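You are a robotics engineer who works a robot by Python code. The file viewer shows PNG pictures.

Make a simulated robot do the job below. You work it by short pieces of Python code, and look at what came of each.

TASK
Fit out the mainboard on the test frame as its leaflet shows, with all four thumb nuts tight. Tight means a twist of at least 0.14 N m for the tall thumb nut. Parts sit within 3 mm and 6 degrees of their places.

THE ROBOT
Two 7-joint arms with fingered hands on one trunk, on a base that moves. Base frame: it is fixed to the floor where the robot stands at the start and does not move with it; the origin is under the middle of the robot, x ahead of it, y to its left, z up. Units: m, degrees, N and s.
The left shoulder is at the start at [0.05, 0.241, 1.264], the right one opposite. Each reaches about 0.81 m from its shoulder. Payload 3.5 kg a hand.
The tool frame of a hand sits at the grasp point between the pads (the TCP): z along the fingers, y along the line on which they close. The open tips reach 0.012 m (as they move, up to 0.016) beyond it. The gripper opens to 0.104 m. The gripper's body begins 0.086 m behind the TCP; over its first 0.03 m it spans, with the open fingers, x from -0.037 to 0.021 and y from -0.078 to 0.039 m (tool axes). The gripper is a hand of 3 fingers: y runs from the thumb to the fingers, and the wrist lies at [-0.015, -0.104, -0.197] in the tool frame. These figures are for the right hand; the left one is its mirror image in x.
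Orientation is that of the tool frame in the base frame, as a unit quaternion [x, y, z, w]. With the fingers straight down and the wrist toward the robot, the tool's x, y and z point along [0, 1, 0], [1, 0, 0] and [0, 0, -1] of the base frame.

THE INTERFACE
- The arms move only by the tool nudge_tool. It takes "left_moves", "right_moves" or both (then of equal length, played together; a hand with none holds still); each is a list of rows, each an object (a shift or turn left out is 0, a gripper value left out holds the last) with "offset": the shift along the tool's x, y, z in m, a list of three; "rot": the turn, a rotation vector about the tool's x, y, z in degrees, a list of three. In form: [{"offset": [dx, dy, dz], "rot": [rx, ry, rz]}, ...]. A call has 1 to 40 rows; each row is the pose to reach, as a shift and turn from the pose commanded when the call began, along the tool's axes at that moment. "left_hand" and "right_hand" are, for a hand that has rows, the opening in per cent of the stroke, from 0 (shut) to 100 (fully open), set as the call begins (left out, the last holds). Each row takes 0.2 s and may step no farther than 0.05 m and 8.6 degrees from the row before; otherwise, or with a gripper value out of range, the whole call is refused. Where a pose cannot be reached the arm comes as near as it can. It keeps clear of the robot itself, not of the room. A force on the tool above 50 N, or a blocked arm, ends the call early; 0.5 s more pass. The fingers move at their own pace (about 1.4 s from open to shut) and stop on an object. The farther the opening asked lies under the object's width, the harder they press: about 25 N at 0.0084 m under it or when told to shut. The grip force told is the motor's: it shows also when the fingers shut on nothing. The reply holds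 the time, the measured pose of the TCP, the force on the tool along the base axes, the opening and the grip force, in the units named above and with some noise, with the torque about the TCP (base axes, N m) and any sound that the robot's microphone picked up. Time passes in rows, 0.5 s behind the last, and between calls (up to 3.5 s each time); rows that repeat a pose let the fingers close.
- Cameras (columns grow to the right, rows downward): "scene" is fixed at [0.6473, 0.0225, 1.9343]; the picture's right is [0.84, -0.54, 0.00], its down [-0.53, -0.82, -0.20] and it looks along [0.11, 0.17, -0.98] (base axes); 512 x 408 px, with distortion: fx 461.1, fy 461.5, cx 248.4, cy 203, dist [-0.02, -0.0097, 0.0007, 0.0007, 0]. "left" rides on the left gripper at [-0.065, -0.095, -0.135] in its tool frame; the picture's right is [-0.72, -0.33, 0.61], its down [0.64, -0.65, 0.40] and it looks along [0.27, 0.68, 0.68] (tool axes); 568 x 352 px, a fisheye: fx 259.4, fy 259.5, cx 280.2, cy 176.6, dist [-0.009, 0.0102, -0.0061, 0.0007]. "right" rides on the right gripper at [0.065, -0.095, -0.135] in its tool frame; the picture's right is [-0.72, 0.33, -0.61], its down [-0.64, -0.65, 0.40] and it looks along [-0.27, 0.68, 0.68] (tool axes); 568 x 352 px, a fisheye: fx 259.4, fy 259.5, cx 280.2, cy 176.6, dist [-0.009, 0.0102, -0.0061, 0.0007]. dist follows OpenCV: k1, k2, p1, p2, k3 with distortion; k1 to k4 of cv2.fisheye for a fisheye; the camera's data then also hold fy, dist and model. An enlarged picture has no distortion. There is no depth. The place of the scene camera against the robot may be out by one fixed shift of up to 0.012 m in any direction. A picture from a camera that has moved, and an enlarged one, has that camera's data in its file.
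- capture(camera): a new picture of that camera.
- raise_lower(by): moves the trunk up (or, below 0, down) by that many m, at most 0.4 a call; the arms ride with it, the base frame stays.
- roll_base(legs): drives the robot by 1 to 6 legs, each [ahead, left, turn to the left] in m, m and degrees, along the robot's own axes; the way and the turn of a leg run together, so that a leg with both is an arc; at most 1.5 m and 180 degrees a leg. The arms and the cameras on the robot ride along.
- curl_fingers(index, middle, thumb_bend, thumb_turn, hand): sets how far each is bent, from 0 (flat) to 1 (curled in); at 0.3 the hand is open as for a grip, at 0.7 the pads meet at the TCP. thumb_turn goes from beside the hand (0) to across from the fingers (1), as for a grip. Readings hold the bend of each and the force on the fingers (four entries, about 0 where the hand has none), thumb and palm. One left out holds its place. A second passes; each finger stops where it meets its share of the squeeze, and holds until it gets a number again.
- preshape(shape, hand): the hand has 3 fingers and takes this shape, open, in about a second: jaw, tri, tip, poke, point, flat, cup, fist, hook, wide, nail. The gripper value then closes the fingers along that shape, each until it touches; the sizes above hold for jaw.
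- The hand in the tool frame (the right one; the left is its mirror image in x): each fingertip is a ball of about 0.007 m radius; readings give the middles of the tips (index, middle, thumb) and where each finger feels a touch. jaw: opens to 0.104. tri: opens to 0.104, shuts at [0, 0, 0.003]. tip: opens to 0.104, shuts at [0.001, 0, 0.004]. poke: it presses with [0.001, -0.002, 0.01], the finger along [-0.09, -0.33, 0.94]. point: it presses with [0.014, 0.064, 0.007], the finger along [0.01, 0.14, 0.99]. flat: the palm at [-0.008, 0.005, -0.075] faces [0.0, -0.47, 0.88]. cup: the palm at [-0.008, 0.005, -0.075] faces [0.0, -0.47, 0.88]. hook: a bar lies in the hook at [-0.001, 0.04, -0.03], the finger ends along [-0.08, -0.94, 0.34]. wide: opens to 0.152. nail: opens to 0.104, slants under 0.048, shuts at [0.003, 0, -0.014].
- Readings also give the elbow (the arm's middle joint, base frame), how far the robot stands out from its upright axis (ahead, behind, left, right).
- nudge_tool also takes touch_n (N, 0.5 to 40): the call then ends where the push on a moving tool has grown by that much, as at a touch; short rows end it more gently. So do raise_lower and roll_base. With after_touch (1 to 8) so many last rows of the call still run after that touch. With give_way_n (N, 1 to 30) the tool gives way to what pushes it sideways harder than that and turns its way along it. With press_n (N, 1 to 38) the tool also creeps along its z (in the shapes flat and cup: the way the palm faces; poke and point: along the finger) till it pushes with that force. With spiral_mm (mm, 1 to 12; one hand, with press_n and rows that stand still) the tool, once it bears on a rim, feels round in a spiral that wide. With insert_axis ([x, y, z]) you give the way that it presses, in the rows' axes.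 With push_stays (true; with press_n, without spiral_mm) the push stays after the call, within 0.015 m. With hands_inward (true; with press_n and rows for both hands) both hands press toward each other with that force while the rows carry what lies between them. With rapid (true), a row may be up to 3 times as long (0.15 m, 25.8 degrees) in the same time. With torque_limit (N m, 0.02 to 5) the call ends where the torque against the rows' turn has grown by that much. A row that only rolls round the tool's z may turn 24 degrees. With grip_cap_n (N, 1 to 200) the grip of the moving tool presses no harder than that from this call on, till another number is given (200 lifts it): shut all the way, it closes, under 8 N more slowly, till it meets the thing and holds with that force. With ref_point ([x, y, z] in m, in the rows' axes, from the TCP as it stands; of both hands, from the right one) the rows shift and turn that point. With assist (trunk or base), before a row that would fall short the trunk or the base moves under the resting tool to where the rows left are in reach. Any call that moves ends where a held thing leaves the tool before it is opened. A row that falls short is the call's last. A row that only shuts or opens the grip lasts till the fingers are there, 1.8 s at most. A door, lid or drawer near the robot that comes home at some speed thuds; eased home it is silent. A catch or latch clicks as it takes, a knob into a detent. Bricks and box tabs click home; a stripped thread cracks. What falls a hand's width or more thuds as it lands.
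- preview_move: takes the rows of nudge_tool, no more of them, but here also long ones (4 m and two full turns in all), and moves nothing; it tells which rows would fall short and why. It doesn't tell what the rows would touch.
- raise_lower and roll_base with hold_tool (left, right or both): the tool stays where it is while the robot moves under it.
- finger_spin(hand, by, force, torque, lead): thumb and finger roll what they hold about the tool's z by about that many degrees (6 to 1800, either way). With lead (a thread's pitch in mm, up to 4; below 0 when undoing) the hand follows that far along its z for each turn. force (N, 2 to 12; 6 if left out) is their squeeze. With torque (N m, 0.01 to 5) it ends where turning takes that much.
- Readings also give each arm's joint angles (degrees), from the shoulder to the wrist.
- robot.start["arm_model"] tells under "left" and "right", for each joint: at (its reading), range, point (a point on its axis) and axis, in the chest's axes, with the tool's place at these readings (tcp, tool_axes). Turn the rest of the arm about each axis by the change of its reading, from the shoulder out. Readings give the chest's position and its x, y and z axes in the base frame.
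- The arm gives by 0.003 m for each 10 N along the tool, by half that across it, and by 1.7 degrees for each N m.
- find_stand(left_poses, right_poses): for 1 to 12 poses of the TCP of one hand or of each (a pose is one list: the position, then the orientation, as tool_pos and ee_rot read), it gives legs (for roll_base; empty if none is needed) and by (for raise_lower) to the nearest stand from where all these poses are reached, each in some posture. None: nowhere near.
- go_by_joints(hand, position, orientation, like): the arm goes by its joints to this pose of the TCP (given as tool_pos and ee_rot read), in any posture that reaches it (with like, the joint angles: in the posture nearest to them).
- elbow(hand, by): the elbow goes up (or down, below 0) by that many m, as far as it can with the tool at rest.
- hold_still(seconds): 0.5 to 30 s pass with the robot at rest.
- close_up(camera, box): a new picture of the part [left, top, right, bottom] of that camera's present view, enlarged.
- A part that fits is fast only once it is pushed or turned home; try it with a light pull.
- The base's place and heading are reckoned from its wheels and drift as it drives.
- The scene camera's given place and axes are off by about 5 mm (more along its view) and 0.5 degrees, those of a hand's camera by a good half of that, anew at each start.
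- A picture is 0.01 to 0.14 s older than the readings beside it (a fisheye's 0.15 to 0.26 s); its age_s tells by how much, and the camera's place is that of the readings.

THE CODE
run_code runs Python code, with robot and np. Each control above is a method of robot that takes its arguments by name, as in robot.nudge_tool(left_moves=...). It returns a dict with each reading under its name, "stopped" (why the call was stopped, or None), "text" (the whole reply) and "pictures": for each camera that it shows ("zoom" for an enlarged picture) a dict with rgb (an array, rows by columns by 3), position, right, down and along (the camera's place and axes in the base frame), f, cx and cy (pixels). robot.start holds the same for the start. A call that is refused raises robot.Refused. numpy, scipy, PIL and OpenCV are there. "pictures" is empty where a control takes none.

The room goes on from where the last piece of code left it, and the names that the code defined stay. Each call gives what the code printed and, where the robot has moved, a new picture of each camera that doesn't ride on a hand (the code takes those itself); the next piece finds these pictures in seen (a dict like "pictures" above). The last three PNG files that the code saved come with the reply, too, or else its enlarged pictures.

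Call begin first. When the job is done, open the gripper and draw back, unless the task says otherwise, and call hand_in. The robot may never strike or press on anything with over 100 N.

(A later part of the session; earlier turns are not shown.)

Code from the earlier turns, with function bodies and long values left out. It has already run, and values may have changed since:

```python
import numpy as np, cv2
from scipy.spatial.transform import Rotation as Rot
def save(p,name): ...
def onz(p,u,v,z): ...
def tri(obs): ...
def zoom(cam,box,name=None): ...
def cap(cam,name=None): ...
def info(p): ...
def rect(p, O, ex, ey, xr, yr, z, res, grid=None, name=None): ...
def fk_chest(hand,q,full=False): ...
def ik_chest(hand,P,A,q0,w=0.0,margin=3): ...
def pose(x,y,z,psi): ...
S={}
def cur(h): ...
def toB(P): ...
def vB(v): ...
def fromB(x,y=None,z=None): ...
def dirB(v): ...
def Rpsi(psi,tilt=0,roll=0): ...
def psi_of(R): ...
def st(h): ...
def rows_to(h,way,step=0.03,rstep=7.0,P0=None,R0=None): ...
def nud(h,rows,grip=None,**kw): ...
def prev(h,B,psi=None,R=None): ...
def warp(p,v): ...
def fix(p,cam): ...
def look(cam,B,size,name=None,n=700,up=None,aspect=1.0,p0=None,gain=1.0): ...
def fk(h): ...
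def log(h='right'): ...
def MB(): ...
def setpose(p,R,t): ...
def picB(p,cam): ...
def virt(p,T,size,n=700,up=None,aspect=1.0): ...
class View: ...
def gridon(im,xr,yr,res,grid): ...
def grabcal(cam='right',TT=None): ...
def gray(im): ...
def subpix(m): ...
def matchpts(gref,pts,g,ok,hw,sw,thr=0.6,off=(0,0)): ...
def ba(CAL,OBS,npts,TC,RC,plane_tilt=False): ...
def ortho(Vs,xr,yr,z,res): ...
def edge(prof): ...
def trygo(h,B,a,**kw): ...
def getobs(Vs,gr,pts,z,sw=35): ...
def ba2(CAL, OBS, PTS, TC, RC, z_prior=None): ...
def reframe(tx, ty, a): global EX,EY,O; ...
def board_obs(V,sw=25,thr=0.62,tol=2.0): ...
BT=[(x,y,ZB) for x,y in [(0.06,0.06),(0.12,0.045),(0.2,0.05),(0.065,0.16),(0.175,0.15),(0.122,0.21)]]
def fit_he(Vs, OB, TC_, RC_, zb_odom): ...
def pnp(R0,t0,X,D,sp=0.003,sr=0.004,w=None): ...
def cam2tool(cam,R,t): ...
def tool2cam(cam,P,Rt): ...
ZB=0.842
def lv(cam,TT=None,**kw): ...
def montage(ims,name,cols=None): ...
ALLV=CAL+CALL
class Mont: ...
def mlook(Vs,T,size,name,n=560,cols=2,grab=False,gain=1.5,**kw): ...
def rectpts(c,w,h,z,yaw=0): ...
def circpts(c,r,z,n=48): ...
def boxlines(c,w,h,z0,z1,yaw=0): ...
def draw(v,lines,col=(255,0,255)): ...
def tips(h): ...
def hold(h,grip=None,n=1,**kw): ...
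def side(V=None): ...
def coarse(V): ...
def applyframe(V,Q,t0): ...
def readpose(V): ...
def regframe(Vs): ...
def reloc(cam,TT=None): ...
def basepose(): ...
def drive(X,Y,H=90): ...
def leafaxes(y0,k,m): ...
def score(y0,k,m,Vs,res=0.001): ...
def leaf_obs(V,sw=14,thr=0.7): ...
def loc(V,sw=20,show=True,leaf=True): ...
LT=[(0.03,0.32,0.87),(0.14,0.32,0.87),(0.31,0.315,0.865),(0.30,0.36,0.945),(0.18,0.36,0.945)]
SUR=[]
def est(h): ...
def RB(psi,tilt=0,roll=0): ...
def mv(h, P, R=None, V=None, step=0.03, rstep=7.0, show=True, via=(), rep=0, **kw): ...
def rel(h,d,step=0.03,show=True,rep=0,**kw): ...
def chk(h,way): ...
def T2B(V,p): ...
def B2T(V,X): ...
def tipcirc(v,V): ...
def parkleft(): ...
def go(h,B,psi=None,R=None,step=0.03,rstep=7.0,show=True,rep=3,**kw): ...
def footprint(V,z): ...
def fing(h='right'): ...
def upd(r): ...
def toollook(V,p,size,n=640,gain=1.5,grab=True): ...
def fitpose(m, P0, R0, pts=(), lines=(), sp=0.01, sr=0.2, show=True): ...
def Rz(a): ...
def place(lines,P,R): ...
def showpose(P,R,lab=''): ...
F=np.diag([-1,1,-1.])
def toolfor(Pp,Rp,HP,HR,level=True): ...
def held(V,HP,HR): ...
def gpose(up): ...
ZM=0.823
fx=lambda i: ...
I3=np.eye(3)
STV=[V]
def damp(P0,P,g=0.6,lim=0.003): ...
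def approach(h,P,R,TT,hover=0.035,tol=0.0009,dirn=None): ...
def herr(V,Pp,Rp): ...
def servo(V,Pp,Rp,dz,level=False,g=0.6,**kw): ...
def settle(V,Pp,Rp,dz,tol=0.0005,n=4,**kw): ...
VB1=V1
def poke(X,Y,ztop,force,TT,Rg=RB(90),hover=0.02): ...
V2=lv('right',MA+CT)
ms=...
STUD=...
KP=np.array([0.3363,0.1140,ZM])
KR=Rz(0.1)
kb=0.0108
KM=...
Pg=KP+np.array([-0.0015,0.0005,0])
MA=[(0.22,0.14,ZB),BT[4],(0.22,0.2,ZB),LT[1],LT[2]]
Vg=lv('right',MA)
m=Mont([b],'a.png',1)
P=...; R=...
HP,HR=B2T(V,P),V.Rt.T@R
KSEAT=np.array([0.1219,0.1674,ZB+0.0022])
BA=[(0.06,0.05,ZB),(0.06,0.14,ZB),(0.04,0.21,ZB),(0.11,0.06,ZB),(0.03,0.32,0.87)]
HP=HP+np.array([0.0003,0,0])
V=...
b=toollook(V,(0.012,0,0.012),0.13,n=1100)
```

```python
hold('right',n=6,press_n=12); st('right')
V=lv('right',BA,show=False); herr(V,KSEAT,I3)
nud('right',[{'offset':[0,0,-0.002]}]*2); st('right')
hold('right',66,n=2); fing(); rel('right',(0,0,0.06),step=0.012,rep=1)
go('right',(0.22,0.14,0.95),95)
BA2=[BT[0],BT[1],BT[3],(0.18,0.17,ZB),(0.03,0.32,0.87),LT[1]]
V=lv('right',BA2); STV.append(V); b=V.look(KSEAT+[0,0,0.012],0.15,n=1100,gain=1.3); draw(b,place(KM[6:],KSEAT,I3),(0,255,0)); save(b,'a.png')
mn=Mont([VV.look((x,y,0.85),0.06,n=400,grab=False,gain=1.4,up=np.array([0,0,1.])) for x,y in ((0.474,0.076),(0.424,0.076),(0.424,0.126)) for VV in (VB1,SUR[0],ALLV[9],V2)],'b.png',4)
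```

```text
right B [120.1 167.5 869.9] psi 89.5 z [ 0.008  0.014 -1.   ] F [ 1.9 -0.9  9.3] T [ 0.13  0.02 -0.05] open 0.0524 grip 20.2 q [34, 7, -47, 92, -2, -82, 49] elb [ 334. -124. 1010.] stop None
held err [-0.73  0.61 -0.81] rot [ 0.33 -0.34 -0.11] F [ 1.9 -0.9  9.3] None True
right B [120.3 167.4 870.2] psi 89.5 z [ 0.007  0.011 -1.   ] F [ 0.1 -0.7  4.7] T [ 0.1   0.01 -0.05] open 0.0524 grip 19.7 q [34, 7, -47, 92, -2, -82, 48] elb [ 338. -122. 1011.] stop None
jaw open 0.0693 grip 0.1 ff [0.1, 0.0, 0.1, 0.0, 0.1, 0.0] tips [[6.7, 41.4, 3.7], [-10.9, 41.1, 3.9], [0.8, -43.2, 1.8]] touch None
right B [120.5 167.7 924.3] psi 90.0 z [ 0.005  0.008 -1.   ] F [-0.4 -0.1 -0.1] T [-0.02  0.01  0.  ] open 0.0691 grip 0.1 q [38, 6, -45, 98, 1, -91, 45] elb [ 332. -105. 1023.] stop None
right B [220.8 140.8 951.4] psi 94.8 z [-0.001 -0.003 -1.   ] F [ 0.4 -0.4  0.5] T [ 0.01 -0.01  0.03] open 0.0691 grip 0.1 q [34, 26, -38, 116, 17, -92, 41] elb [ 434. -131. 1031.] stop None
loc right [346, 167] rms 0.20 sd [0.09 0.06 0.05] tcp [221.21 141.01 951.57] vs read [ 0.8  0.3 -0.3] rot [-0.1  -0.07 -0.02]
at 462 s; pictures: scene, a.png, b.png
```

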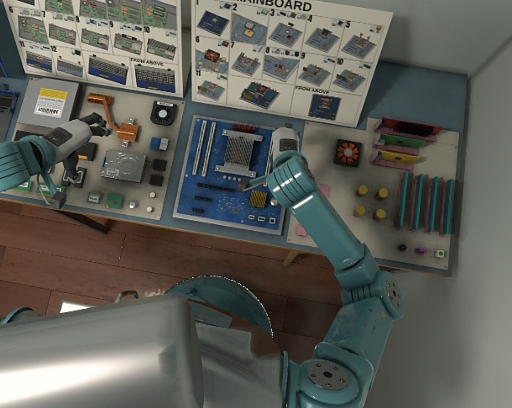

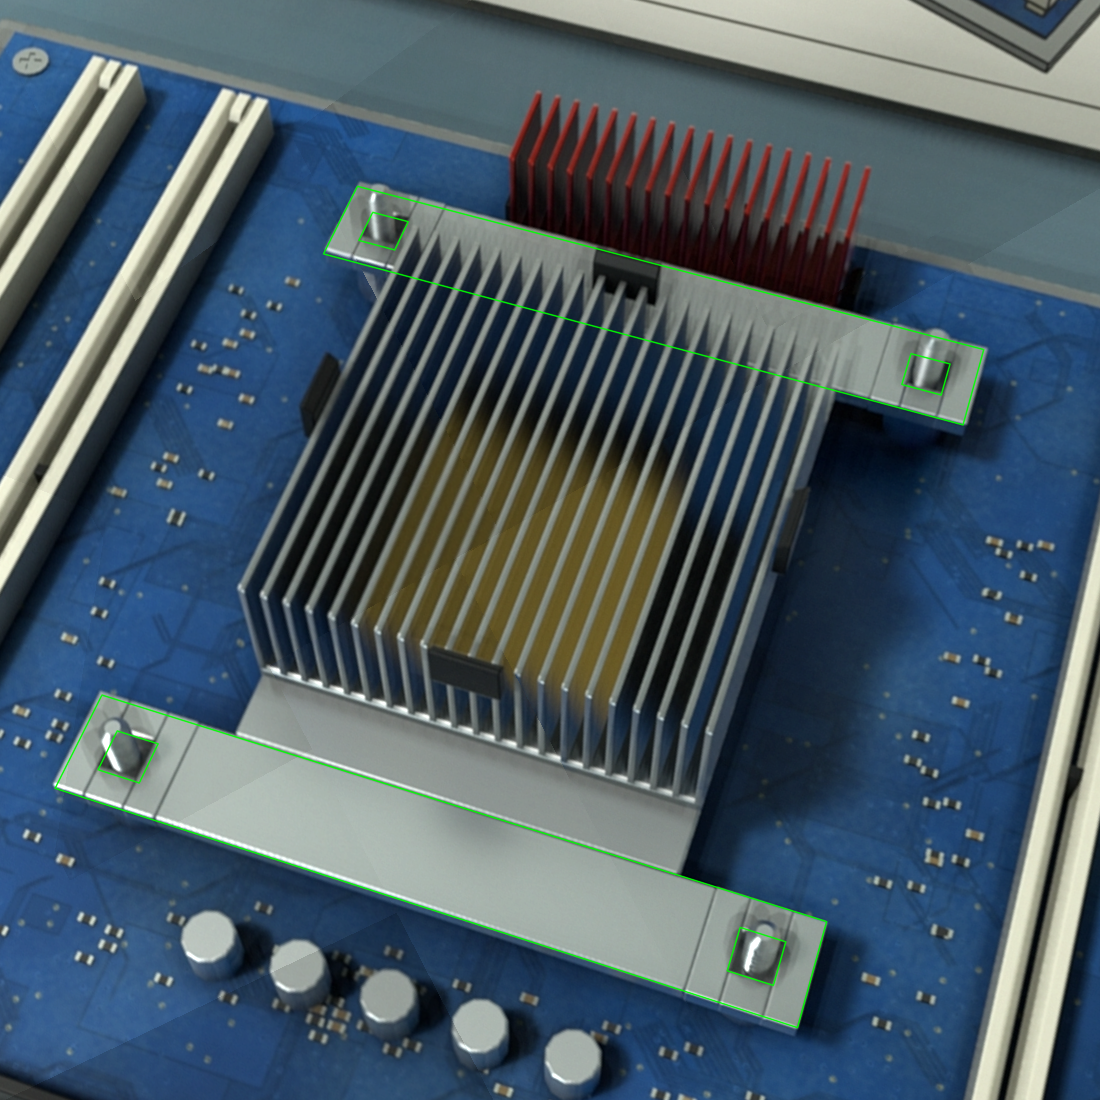

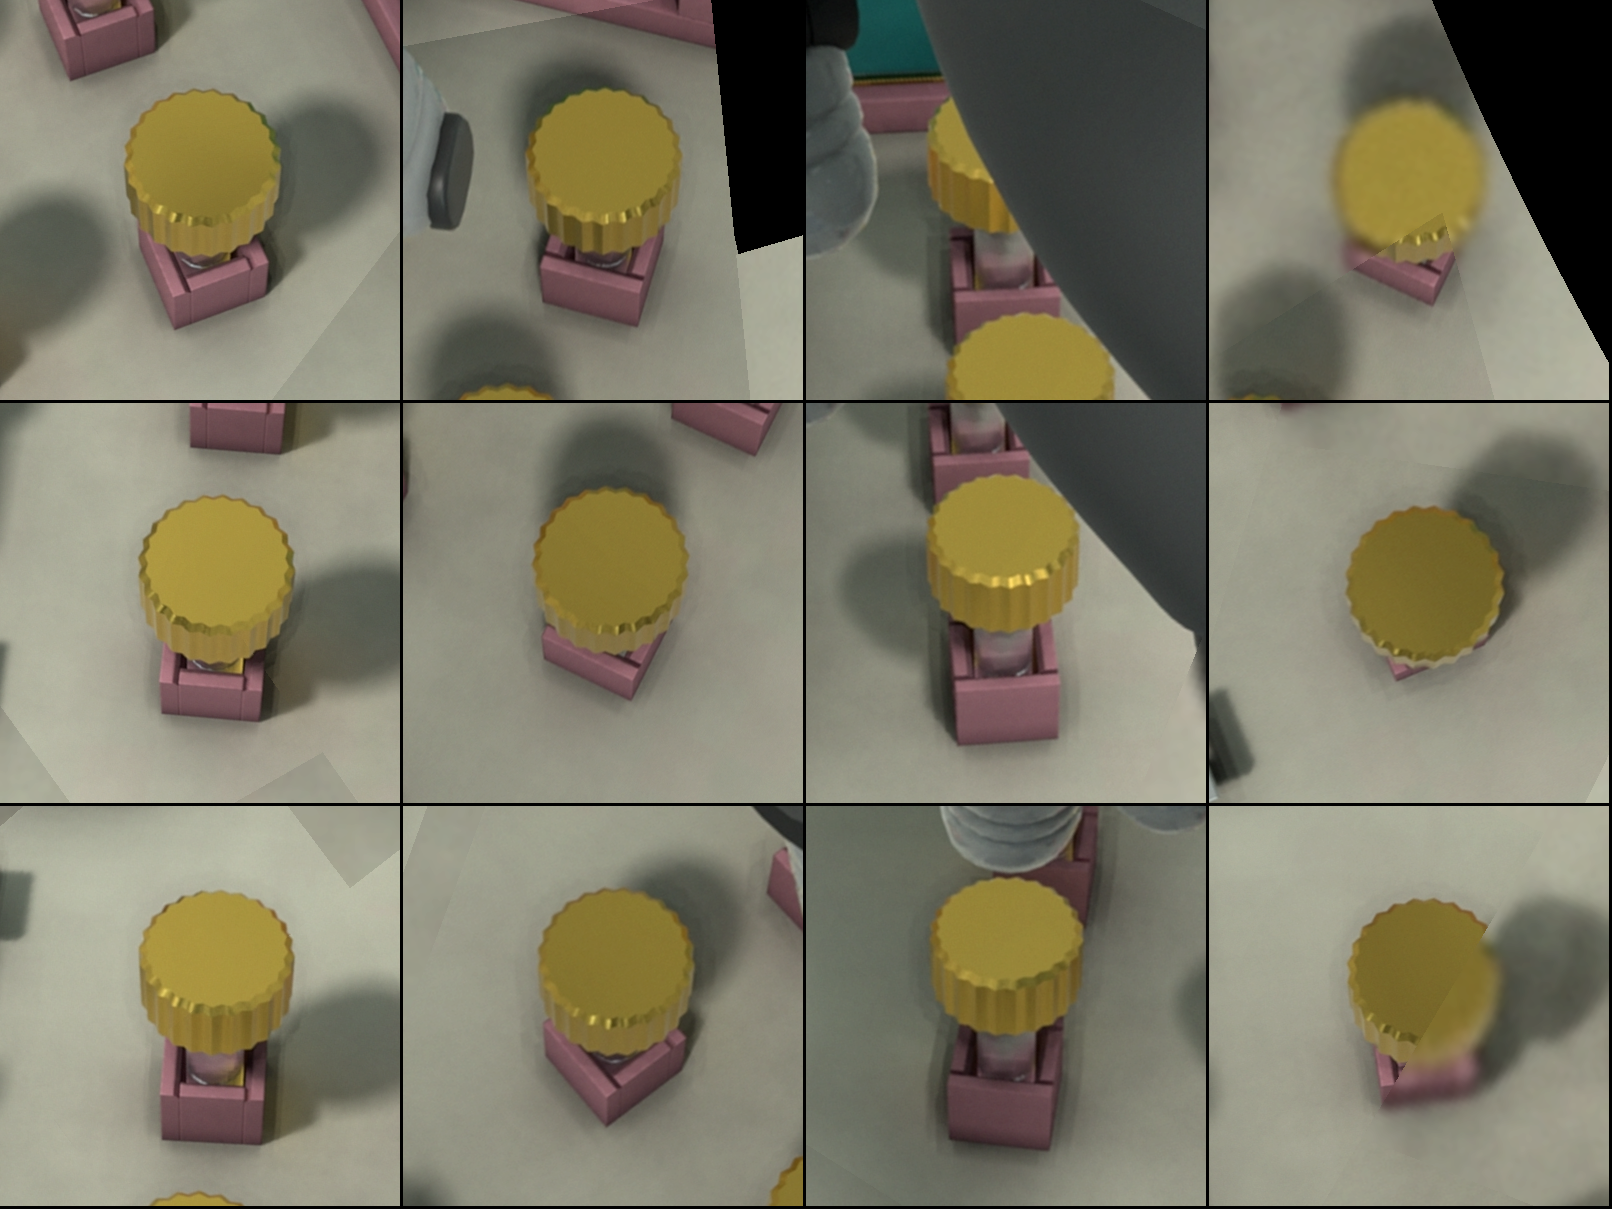

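```python
NFR=mn.tri((203,156),(604,155),lab='FR')
NFL=mn.tri((217,564),(611,560),(1003,530),(1425,582),lab='FL')
NBL=mn.tri((217,952),(616,957),(1007,932),lab='BL')
mn.height((1005,742),(1005,680),z=ZM,lab='cup')
NM=[circpts((0,0),0.011,0),circpts((0,0),0.011,-0.010),circpts((0,0),0.004,-0.010),circpts((0,0),0.004,-0.040)]
for k,N in enumerate((NFR,NFL,NBL)):
    for v in mn.vs[4*k:4*k+4]: draw(v,place(NM,N,I3))
Mont(mn.vs[4:],'a.png',4)
```

```text
FR [474.48  75.95 863.61] h 21.6 [0.1 0.1]
FL [426.53  76.06 863.44] h 21.4 [0.1 0.1 0.1 0. ]
BL [426.51 126.11 863.64] h 21.6 [0.  0.1 0. ]
cup [418.1  76.6 823. ] h 15.8
at 462 s; pictures: a.png
```

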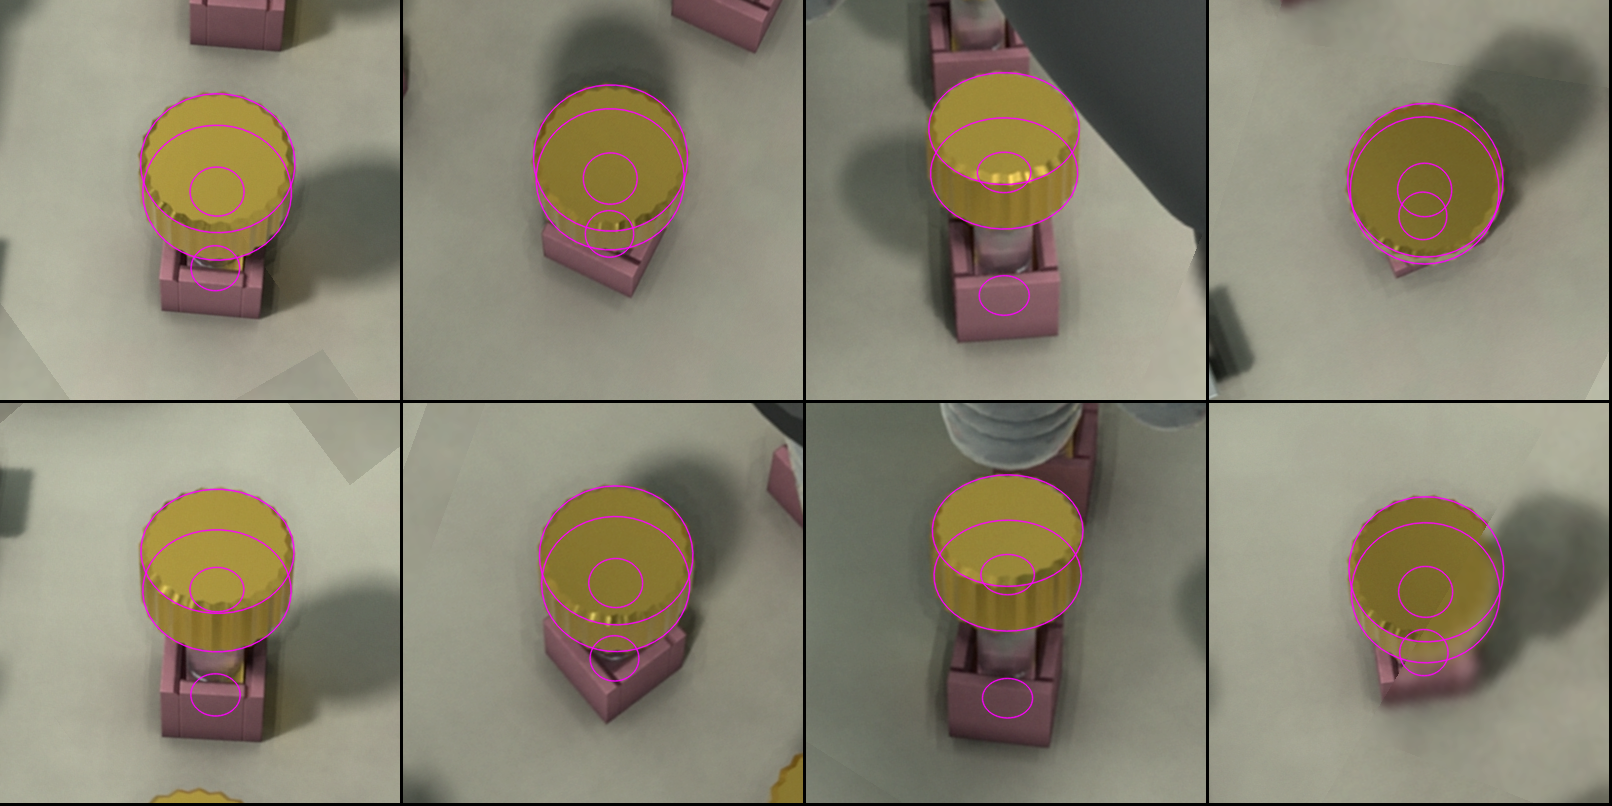

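```python
regframe(STV)
NUT={'FL':np.array([0.4265,0.0760,0.8636]),'FR':np.array([0.4745,0.0760,0.8636]),'BL':np.array([0.4265,0.1261,0.8636]),'BR':np.array([0.4745,0.1261,0.8636])}
upd(robot.preshape(shape='tip',hand='right')); hold('right',31,grip_cap_n=200); fing()
def picknut(N,psi):
    global HP,HR
    Rg=RB(psi); Pg=N-[0,0,0.0048]-Rg@np.array([0.0003,-0.0005,0.0035])
    mv('right',Pg+[0,0,0.06],Rg,step=0.025,rep=0,show=False)
    MA=[BT[1],(0.2,0.03,ZB),(0.18,0.17,ZB),LT[2],LT[1],LT[3]]
    V=approach('right',Pg,Rg,MA,hover=0.03,tol=0.0008)
    hold('right',0,n=4,grip_cap_n=8); fing()
    Vg=lv('right',MA); HP,HR=B2T(Vg,N),Vg.Rt.T@Rz(psi-90); showpose(HP,F@HR)
    rel('right',(0,0,0.045),step=0.006,rep=1,touch_n=6); fing()
    V=est('right'); b=toollook(V,(0.0,0,0.014),0.06,n=900,gain=1.4); draw(b,place(NM,*held(V,HP,HR)))
    return V,Mont([b],'a.png',1)
V,m=picknut(NUT['FL'],130)
```

```text
frame moved [-0.2 -0. ] -0.02 resid [[-0.1, -0.4, 0.0], [-0.2, -0.0, 0.0], [-0.1, 0.1, -0.1], [-0.5, -0.6, -0.7], [0.2, 0.7, -0.3], [0.0, 0.0, -0.6], [0.7, 0.2, -0.3]]
tip open 0.0332 grip 0.1 ff [0.0, 0.0, 0.1, 0.1, 0.1, 0.0] tips [[1.2, 21.8, 3.4], [-8.8, -4.4, -47.0], [0.3, -22.8, 3.3]] touch None
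err [-0.5 -0.3 -0.4] True None
right B [425.3  76.  862.9] psi 129.9 z [-0.004 -0.001 -1.   ] F [ 0.7  0.3 -0.3] T [-0.   -0.01  0.01] open 0.0337 grip 0.0 q [7, 63, -21, 104, 74, -45, -24] elb [ 587. -255. 1124.] stop None
tip open 0.0191 grip 8.4 ff [6.4, 0.0, 0.0, 0.0, 6.7, 0.1] tips [[2.1, 15.8, 4.0], [-8.5, -2.9, -56.0], [-0.6, -16.8, 2.4]] touch [[0.0008, 0.0096, 0.003], None, [0.0013, -0.0117, 0.0035]]
loc right [78, 299] rms 0.10 sd [0.12 0.09 0.11] tcp [425.92  76.29 861.96] vs read [ 0.7  0.5 -0.6] rot [ 0.03 -0.11 -0.03]
 [-0.26 -0.59 -1.65] rxyz [-0.23 -0.11  0.07]
right B [426.9  76.7 907.1] psi 129.9 z [-0.004 -0.001 -1.   ] F [ 0.2 -0.1 -0.8] T [ 0.03 -0.   -0.03] open 0.0186 grip 8.2 q [7, 69, -18, 110, 77, -48, -20] elb [ 602. -255. 1147.] stop None
tip open 0.0186 grip 8.2 ff [6.6, 0.0, 0.0, 0.0, 6.6, 0.1] tips [[2.1, 15.8, 4.0], [-8.9, -3.8, -57.8], [-0.6, -16.8, 2.4]] touch [[0.0012, 0.0102, 0.004], None, [0.0002, -0.011, 0.0028]]
at 475 s; pictures: scene, a.png
```

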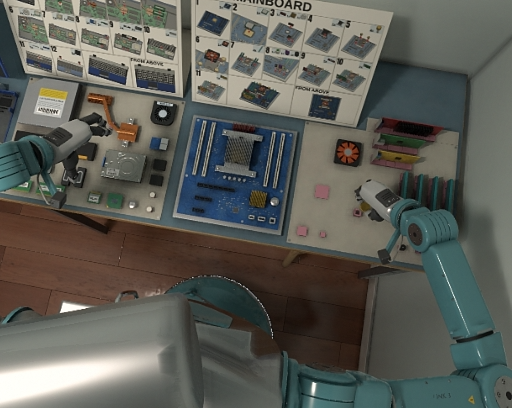

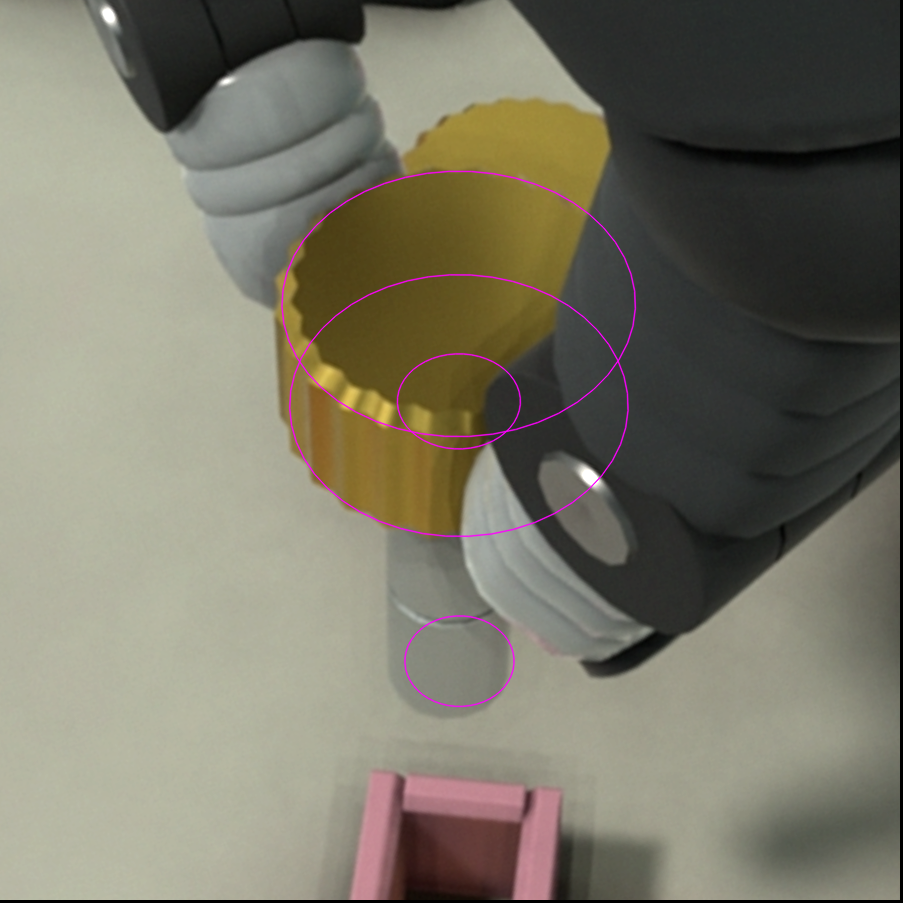

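```python
STUDS={'FL':np.array([0.0798,0.1212,ZB+0.022]),'FR':np.array([0.1640,0.1212,ZB+0.022]),'BR':np.array([0.1640,0.2135,ZB+0.022]),'BL':np.array([0.0798,0.2135,ZB+0.022])}
go('right',(0.40,0.08,0.945),130,rep=0,show=False)
go('right',(0.08,0.121,0.935),130,step=0.025); fing()
go('left',(-0.10,0.11,0.99),R=Rpsi(40),rep=0,show=False); go('left',(-0.06,0.14,0.93),R=Rpsi(20,-10))
BA=[(0.06,0.05,ZB),(0.06,0.14,ZB),(0.04,0.21,ZB),(0.11,0.06,ZB),(0.03,0.32,0.87)]
BL_=[(0.06,0.05,ZB),(0.06,0.14,ZB),(0.12,0.05,ZB),(0.02,0.07,ZB),(0.2,0.035,ZB)]
V=lv('right',BA)
R130=Rz(40); T=STUDS['FL']+[0,0,0.040]
V=servo(V,T,R130,0.006,step=0.006,touch_n=2)
VL=lv('left',BL_)
c=STUDS['FL']+[0,0,0.018]
m=Mont([V.look(c,0.06,n=800,gain=1.4,up=np.array([0,0,1.])),VL.look(c,0.06,n=800,gain=1.4,up=np.array([0,0,1.]))],'a.png')
```

```text
right B [ 79.6 118.2 939.3] psi 130.4 z [-0.003  0.    -1.   ] F [ 0.   0.1 -0.3] T [0.01 0.01 0.  ] open 0.0183 grip 8.0 q [41, 15, -50, 106, 29, -80, 18] elb [ 375. -100. 1037.] stop None
tip open 0.0183 grip 8.0 ff [6.5, 0.1, 0.0, 0.0, 6.4, 0.1] tips [[-0.9, 16.2, 3.2], [-9.1, -3.6, -59.3], [2.2, -16.7, 2.0]] touch [[0.0003, 0.0107, 0.0041], None, [0.0026, -0.0095, 0.003]]
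left B [-59.8 142.2 928.8] psi 20.2 z [ 0.165  0.06  -0.985] F [ 0.3 -0.4 -0.4] T [-0.05 -0.    0.01] open 0.1036 grip 0.1 q [64, 49, -77, 95, 97, -41, -40] elb [-366. -105. 1156.] stop None
loc right [186, 0] rms 0.22 sd [0.27 0.18 0.1 ] tcp [ 79.36 118.23 938.54] vs read [-0.3 -0.4 -0. ] rot [ 0.04 -0.15 -0.05]
held err [0.74 0.46 3.14] rot [-0.18 -0.1  -0.01] F [ 0.3 -0.3 -0.3] None True
loc left [170, 0] rms 0.10 sd [0.1  0.17 0.19] tcp [-60.44 141.32 930.73] vs read [-0.4 -1.   0.5] rot [-0.01  0.09  0.11]
at 485 s; pictures: scene, a.png
```

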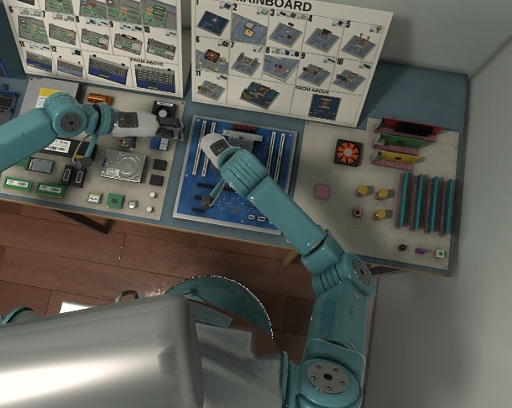

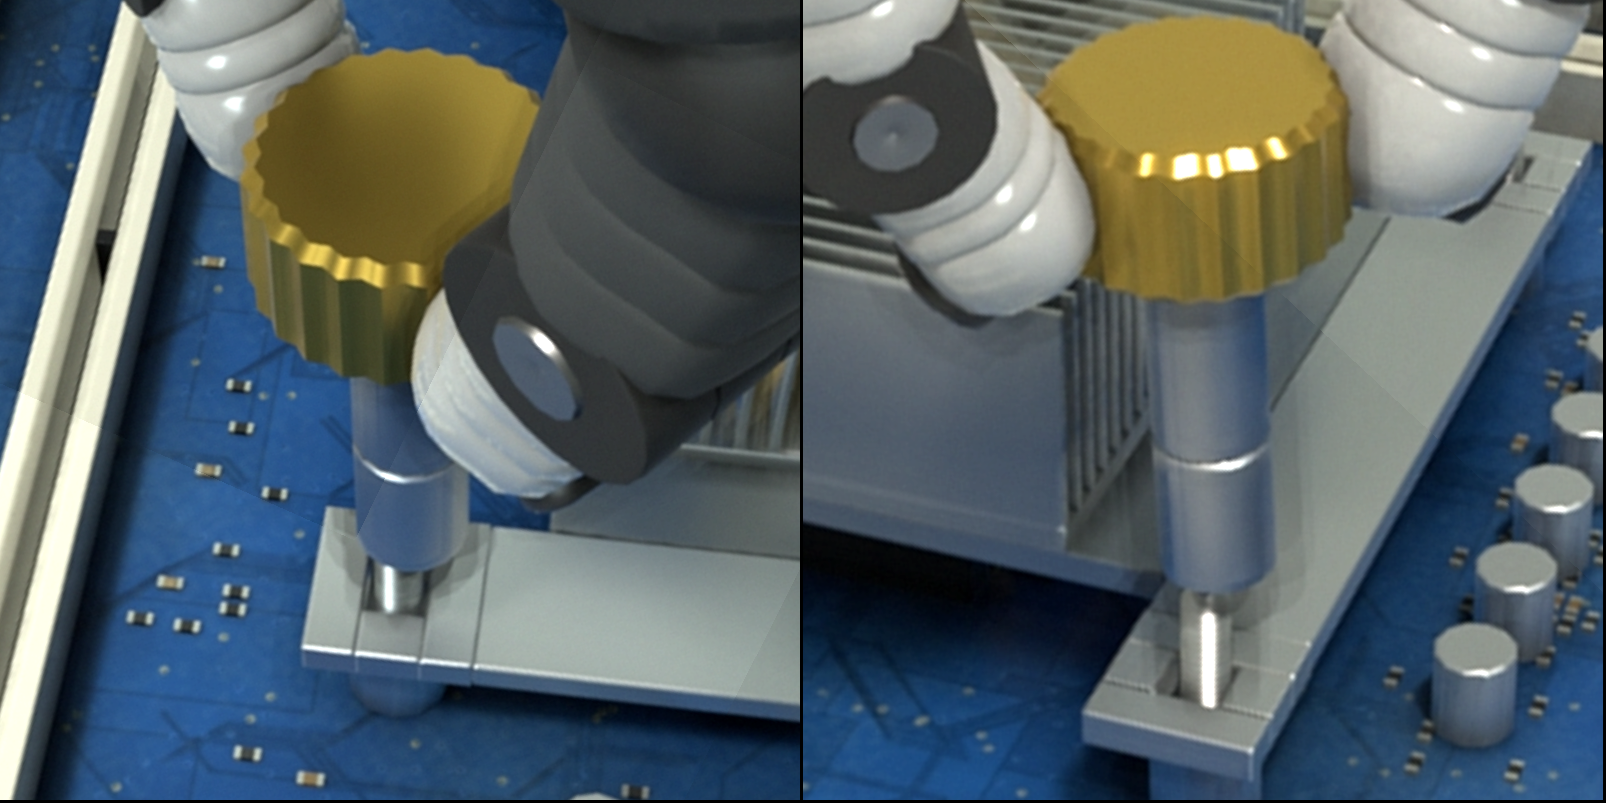

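```python
def nutfit(m,V,top,bot):
    global HP,HR
    a=m.tri(*top,lab='top'); b=m.tri(*bot,lab='bottom'); z=(a-b); L=np.linalg.norm(z); z/=L; print('len',L,'tilt',np.degrees(z[:2]))
    Rn=V.Rt@F; ax=np.cross(Rn[:,2],z); Rn=Rot.from_rotvec(ax).as_matrix()@Rn
    HP,HR=B2T(V,b),V.Rt.T@Rn; showpose(HP,F@HR,'bottom in hand')
nutfit(m,V,[(398,165),(1193,94)],[(414,530),(1220,562)])
T=STUDS['FL']
V=servo(V,T,R130,0.003,touch_n=2)
V=settle(V,T,R130,0.002,tol=0.0005)
VL2=View('left'); VL2=lv('left',BL_[:3],show=False)
m=Mont([V.look(c,0.06,n=600,gain=1.4,up=np.array([0,0,1.])),VL2.look(c,0.06,n=600,gain=1.4,up=np.array([0,0,1.]))],'a.png')
```

```text
top [ 79.67 121.74 908.12] h 66.1 [0.2 0.2]
bottom [ 81.1  120.19 866.14] h 24.1 [0.1 0.1]
len 0.042027588119812824 tilt [-1.951   2.1137]
bottom in hand [ 0.14 -2.1  39.35] rxyz [-2.9  -0.29  0.01]
held err [0.83 0.56 3.24] rot [ 0.29 -0.21 -0.04] F [ 0.1  0.3 -0.7] None True
held err [-0.92  0.5   2.09] rot [ 0.17  0.29 -0.05] F [-0.9 -0.2 -0.5] None True
held err [-0.84 -0.4   1.96] rot [-0.39  0.19 -0.03] F [ 0.   0.1 -1.2] None True
held err [-0.2   0.42  2.49] rot [ 0.27 -0.21 -0.07] F [ 0.3  0.3 -0.3] None True
at 488 s; pictures: scene, a.png
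```

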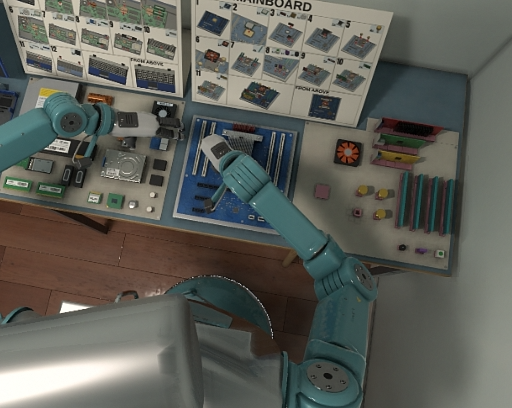

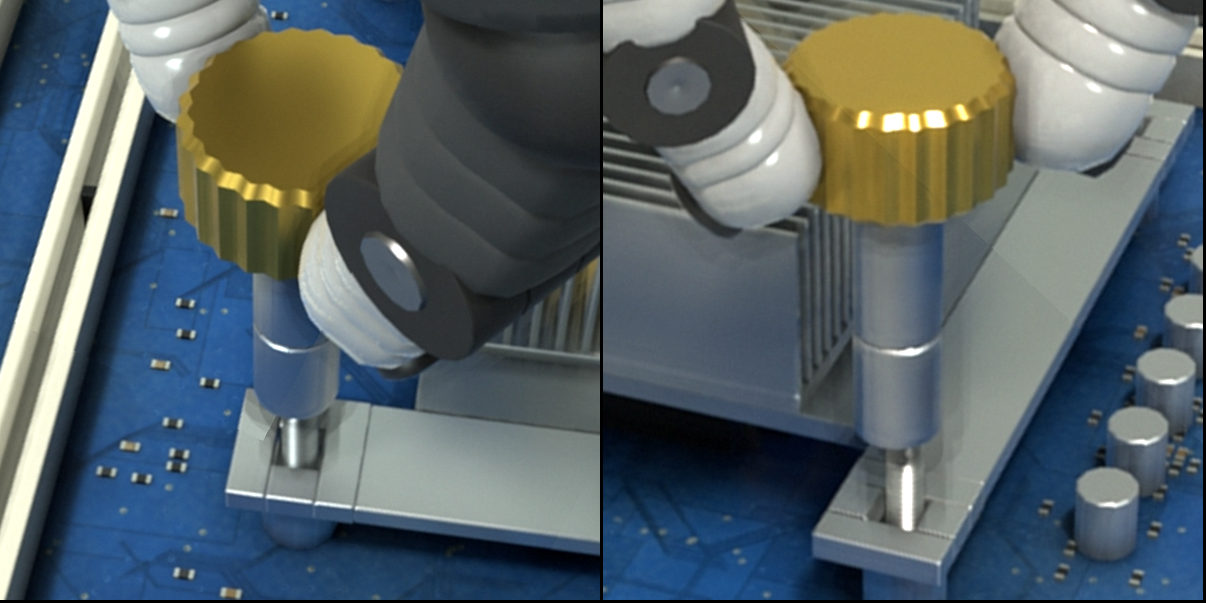

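```python
V=servo(V,T,R130,-0.002,g=0.5,step=0.001,touch_n=2)
hold('right',n=7,press_n=3); st('right'); fing()
V=lv('right',BA,show=False); herr(V,T,R130)
VL2=lv('left',BL_[:3],show=False)
m=Mont([V.look(c,0.06,n=600,gain=1.4,up=np.array([0,0,1.])),VL2.look(c,0.06,n=600,gain=1.4,up=np.array([0,0,1.]))],'a.png')
```

```text
held err [ 0.66  0.68 -2.23] rot [ 0.2  -0.19 -0.04] F [0.8 0.7 0. ] None True
right B [ 79.4 122.4 896.9] psi 130.0 z [-0.036  0.038 -0.999] F [-1.8  0.   2.1] T [-0.02 -0.03  0.  ] open 0.0204 grip 8.1 q [36, 16, -51, 102, 24, -70, 17] elb [ 383. -119. 1021.] stop None
tip open 0.0204 grip 8.1 ff [6.8, 0.2, 0.0, 0.0, 6.8, 0.1] tips [[1.4, 15.5, 4.4], [-9.1, -3.6, -59.3], [0.7, -16.5, 2.5]] touch [[0.0012, 0.0098, 0.0029], None, [0.0011, -0.0107, 0.0021]]
held err [-0.36  0.18 -6.8 ] rot [ 0.31 -0.13 -0.03] F [-1.8  0.   2.1] None True
at 491 s; pictures: scene, a.png
```

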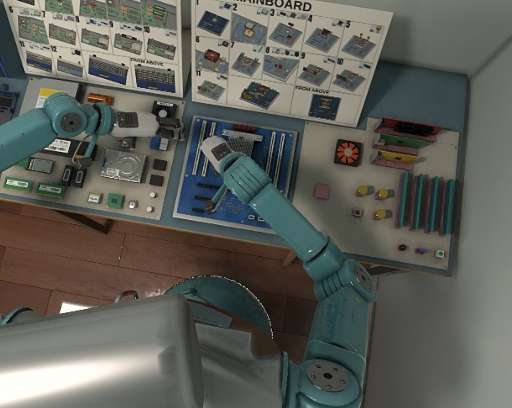

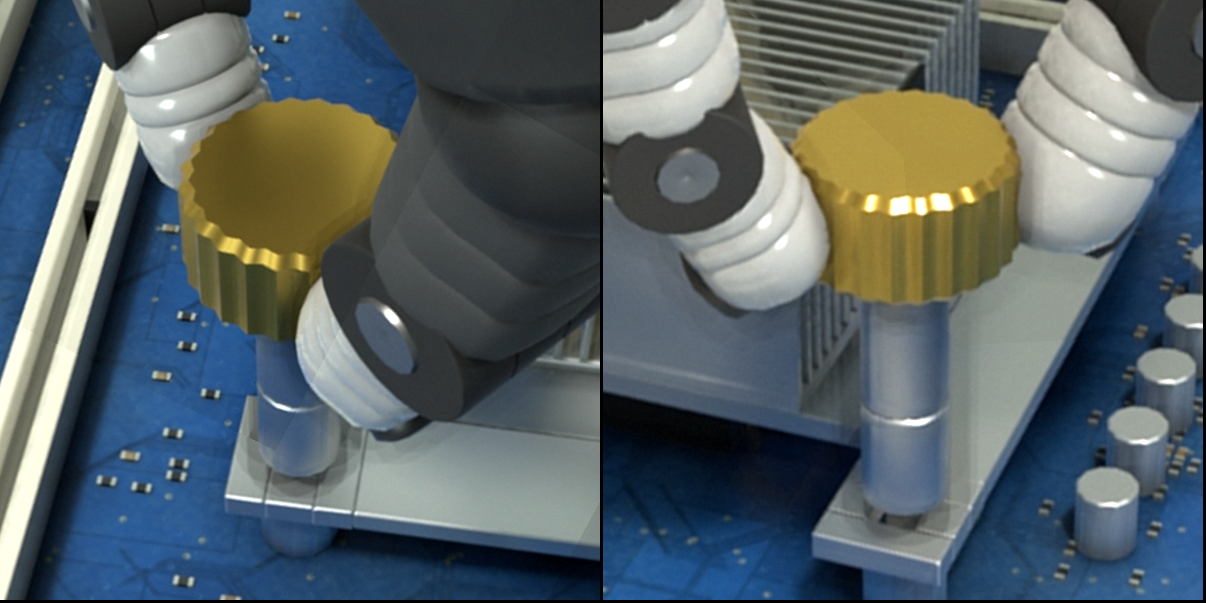

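```python
hold('right',27,n=2); fing()
def nuttop(VL,S_,guess):
    # height of the head from the left camera, by drawing
    v=VL.look(S_+[0,0,0.012],0.06,n=700,gain=1.4,up=np.array([0,0,1.]))
    draw(v,[circpts(S_,0.0105,ZB+guess),circpts(S_,0.0045,ZB+0.013)]); return v
Rg=RB(130); top=ZB+0.057
Pg=np.array([T[0],T[1],top-0.0052])-Rg@np.array([0.0005,-0.0005,0.0033])
V=lv('right',BA,show=False)
mv('right',damp(V.P,Pg,0.8),Rg,V,step=0.003,rep=2); V=lv('right',BA,show=False); print((V.P-Pg)*1000)
a=nuttop(lv('left',BL_[:3],show=False),T,0.057)
r=upd(robot.finger_spin(hand='right',by=360,force=6,torque=0.2,lead=1.0)); st('right'); fing(); print({k:v for k,v in r.items() if k not in robot.start and k not in('pictures','text')})
b=nuttop(lv('left',BL_[:3],show=False),T,0.057)
m=Mont([a,b],'a.png')
```

```text
tip open 0.0284 grip 0.1 ff [0.0, 0.0, 0.0, 0.0, 0.1, 0.0] tips [[0.7, 20.9, 4.4], [-7.6, -4.7, -49.6], [0.2, -21.6, 2.9]] touch None
right B [ 80.8 122.  897.9] psi 129.9 z [-0.003 -0.003 -1.   ] F [-0.4 -0.2 -0.6] T [-0.   -0.01  0.03] open 0.0288 grip 0.1 q [38, 15, -51, 100, 26, -73, 17] elb [ 373. -108. 1023.] stop None
[-0.6168  0.711  -0.378 ]
right B [ 78.5 123.  896.1] psi 129.8 z [-0.002 -0.004 -1.   ] F [ 0.4 -0.3  0.5] T [0.04 0.02 0.  ] open 0.0264 grip 0.0 q [38, 15, -51, 100, 26, -73, 17] elb [ 373. -108. 1023.] stop None
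tip open 0.0264 grip 0.0 ff [0.0, 0.1, 0.0, 0.0, 0.1, 0.0] tips [[4.9, 17.6, 3.6], [-8.0, -2.4, -49.8], [-4.8, -21.4, 3.6]] touch None
{'left_mean force': [-0.24, 0.02, 0.12], 'right_mean force': [0.18, 0.43, 0.09], 'fingers rolled': 360.0, 'strokes': 9}
at 514 s; pictures: scene, a.png
```

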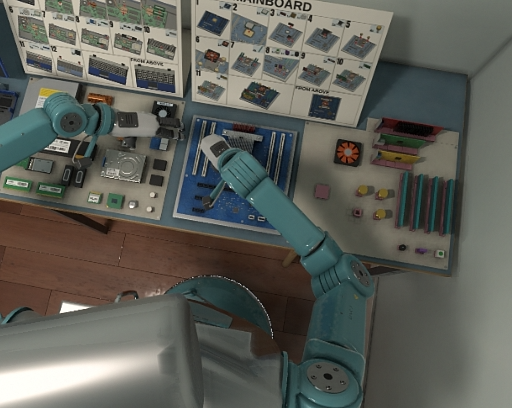

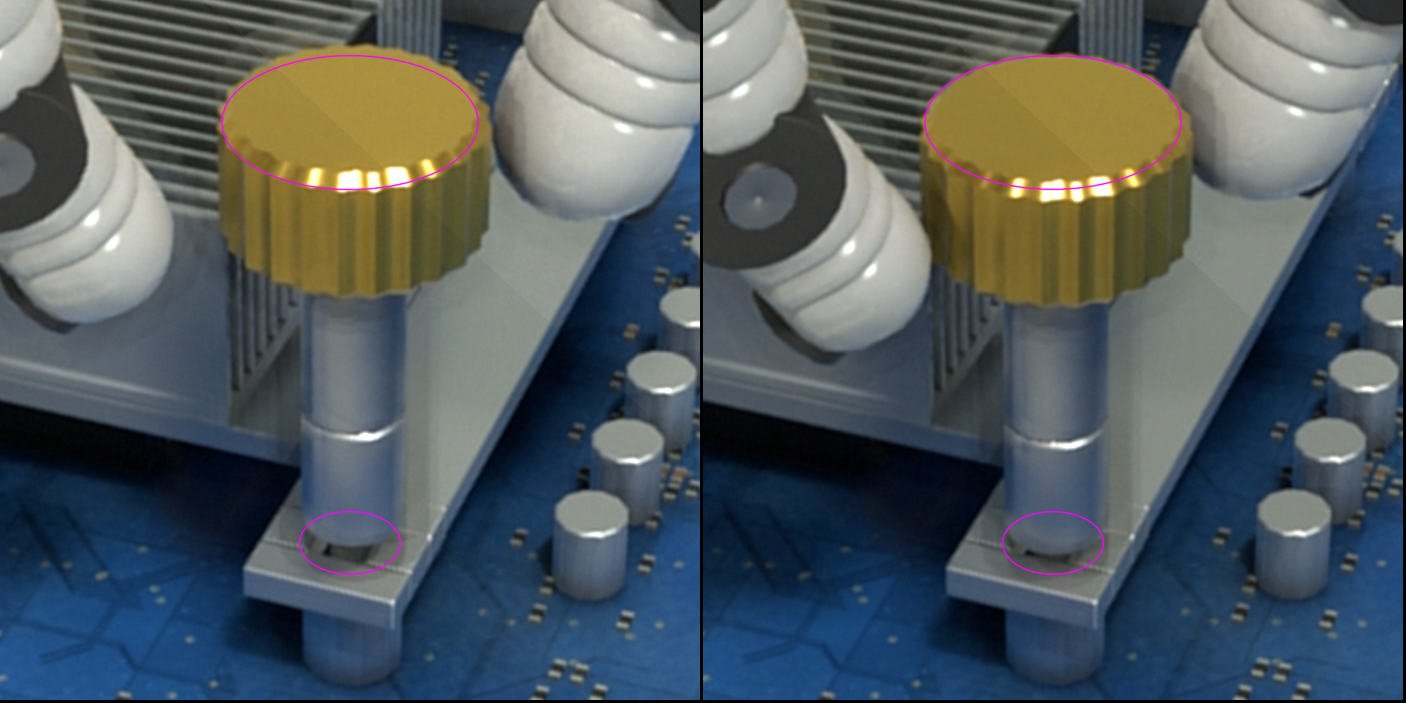

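```python
def spin(by,torque=0.2,force=6,lead=1.0):
    r=upd(robot.finger_spin(hand='right',by=by,force=force,torque=torque,lead=lead)); st('right'); print({k:v for k,v in r.items() if k not in robot.start and k not in('pictures','text') and 'mean' not in k}); return r
r=spin(1000); fing()
a=b; b=nuttop(lv('left',BL_[:3],show=False),T,0.057)
m=Mont([a,b],'a.png')
```

```text
right B [ 80.7 122.6 894. ] psi 120.6 z [-0.008 -0.003 -1.   ] F [-0.1 -0.3  0.7] T [-0.02  0.01 -0.01] open 0.0279 grip 0.0 q [34, 11, -48, 101, 16, -77, 23] elb [ 358. -126. 1013.] stop None
{'fingers rolled': 1000.0, 'strokes': 22}
tip open 0.0279 grip 0.0 ff [0.1, 0.1, 0.0, 0.0, 0.1, 0.1] tips [[0.2, 19.9, 4.1], [-8.5, -4.9, -47.8], [0.5, -21.4, 2.4]] touch None
at 575 s; pictures: scene, a.png
```

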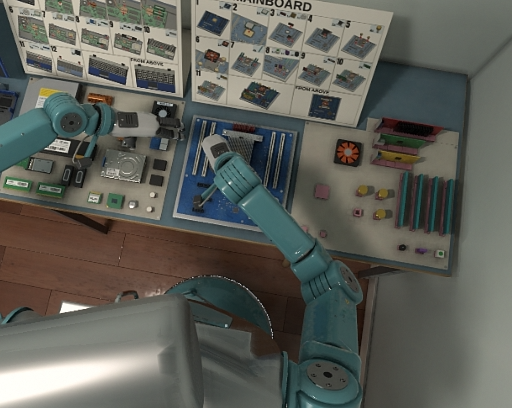

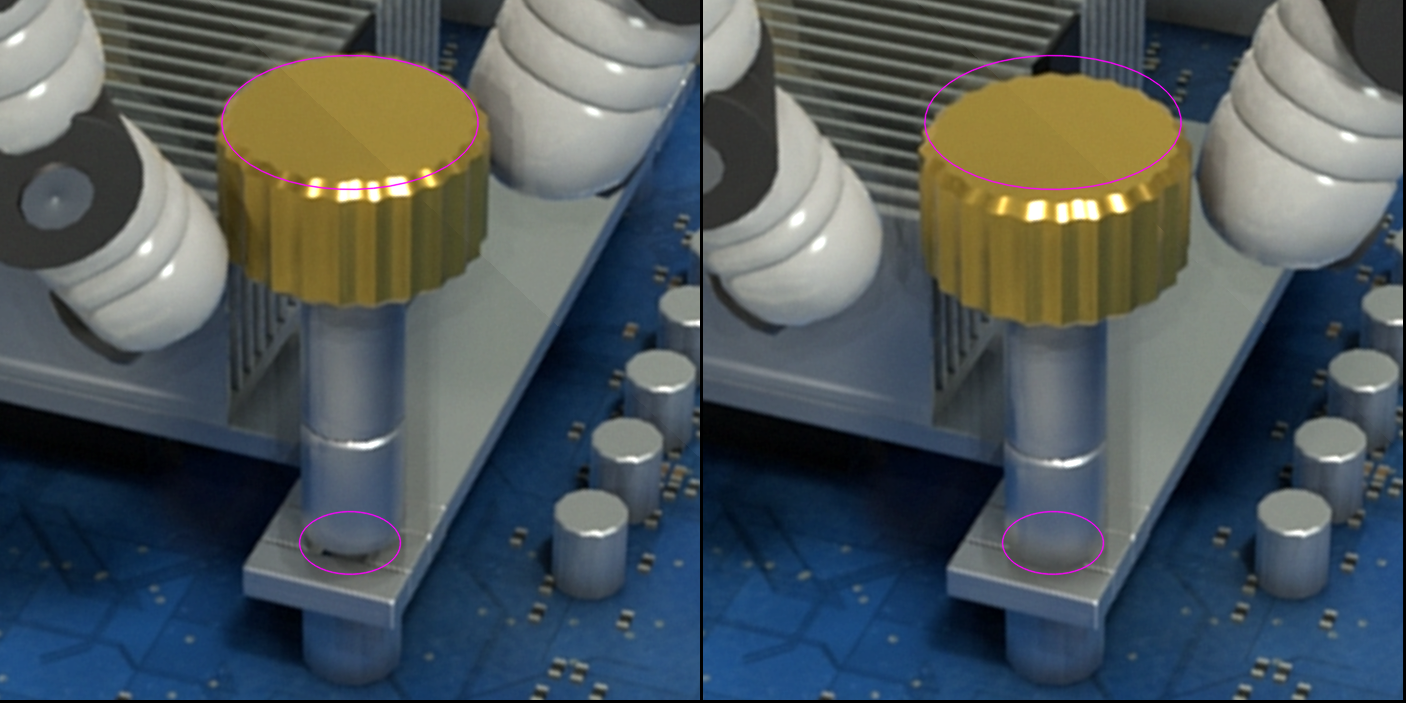

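```python
print([l for l in r['text'].split('\n') if not l.startswith(('left','right_'))])
def tz(n=6):
    t=[]
    for i in range(n):
        upd(robot.hold_still(seconds=0.5)); t.append(S['right_torque'][2])
    return np.mean(t),np.std(t)/np.sqrt(n)
V=lv('right',BA,show=False); print(B2T(V,[T[0],T[1],ZB+0.055])*1000)
print('zero',tz())
hold('right',0,n=3,grip_cap_n=22); st('right'); fing(); print(tz())
nud('right',[{'rot':[0,0,a]} for a in (1,2,3,3)],torque_limit=0.2); st('right'); print(tz())
```

```text
['time: 574.9', 'trunk travel left (down, up): [-0.361, 0.393]', 'robot x, y, heading: [0.4368, -0.0223, 48.4]', 'stands out: [0.527, 0.24, 0.52, 0.344]', 'chest position: [0.4567, 0.0031, 1.267]', 'chest axes: [[0.6596, 0.747, -0.0838], [-0.7496, 0.6619, 0.0], [0.0555, 0.0628, 0.9965]]', 'fingers rolled: 1000.0', 'strokes: 22']
[ 0.7004 -0.9025 -3.3624]
zero (np.float64(0.006666666666666668), np.float64(0.011221672153735643))
right B [ 80.8 121.9 892.6] psi 120.6 z [-0.007 -0.    -1.   ] F [ 1.2  0.3 -0.9] T [ 0.03  0.01 -0.01] open 0.0148 grip 22.0 q [34, 11, -48, 102, 16, -77, 24] elb [ 360. -124. 1013.] stop None
tip open 0.0148 grip 22.0 ff [19.3, 0.1, 0.0, 0.0, 20.1, 0.0] tips [[0.8, 14.1, 3.9], [-8.7, -4.2, -55.9], [-0.1, -16.5, 2.7]] touch [[0.0016, 0.0103, 0.0044], None, [0.0008, -0.0114, 0.0026]]
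(np.float64(-0.011666666666666667), np.float64(0.0036641405439647003))
right B [ 80.8 122.  892.6] psi 117.3 z [-0.007 -0.005 -1.   ] F [1.2 1.4 0. ] T [0.05 0.06 0.07] open 0.0148 grip 22.2 q [34, 10, -48, 102, 14, -78, 26] elb [ 355. -127. 1008.] stop None
(np.float64(0.13333333333333333), np.float64(0.009026709338484403))
at 587 s; pictures: scene, 1595_zoom.png, 1596_zoom.png, 1597_zoom.png
```

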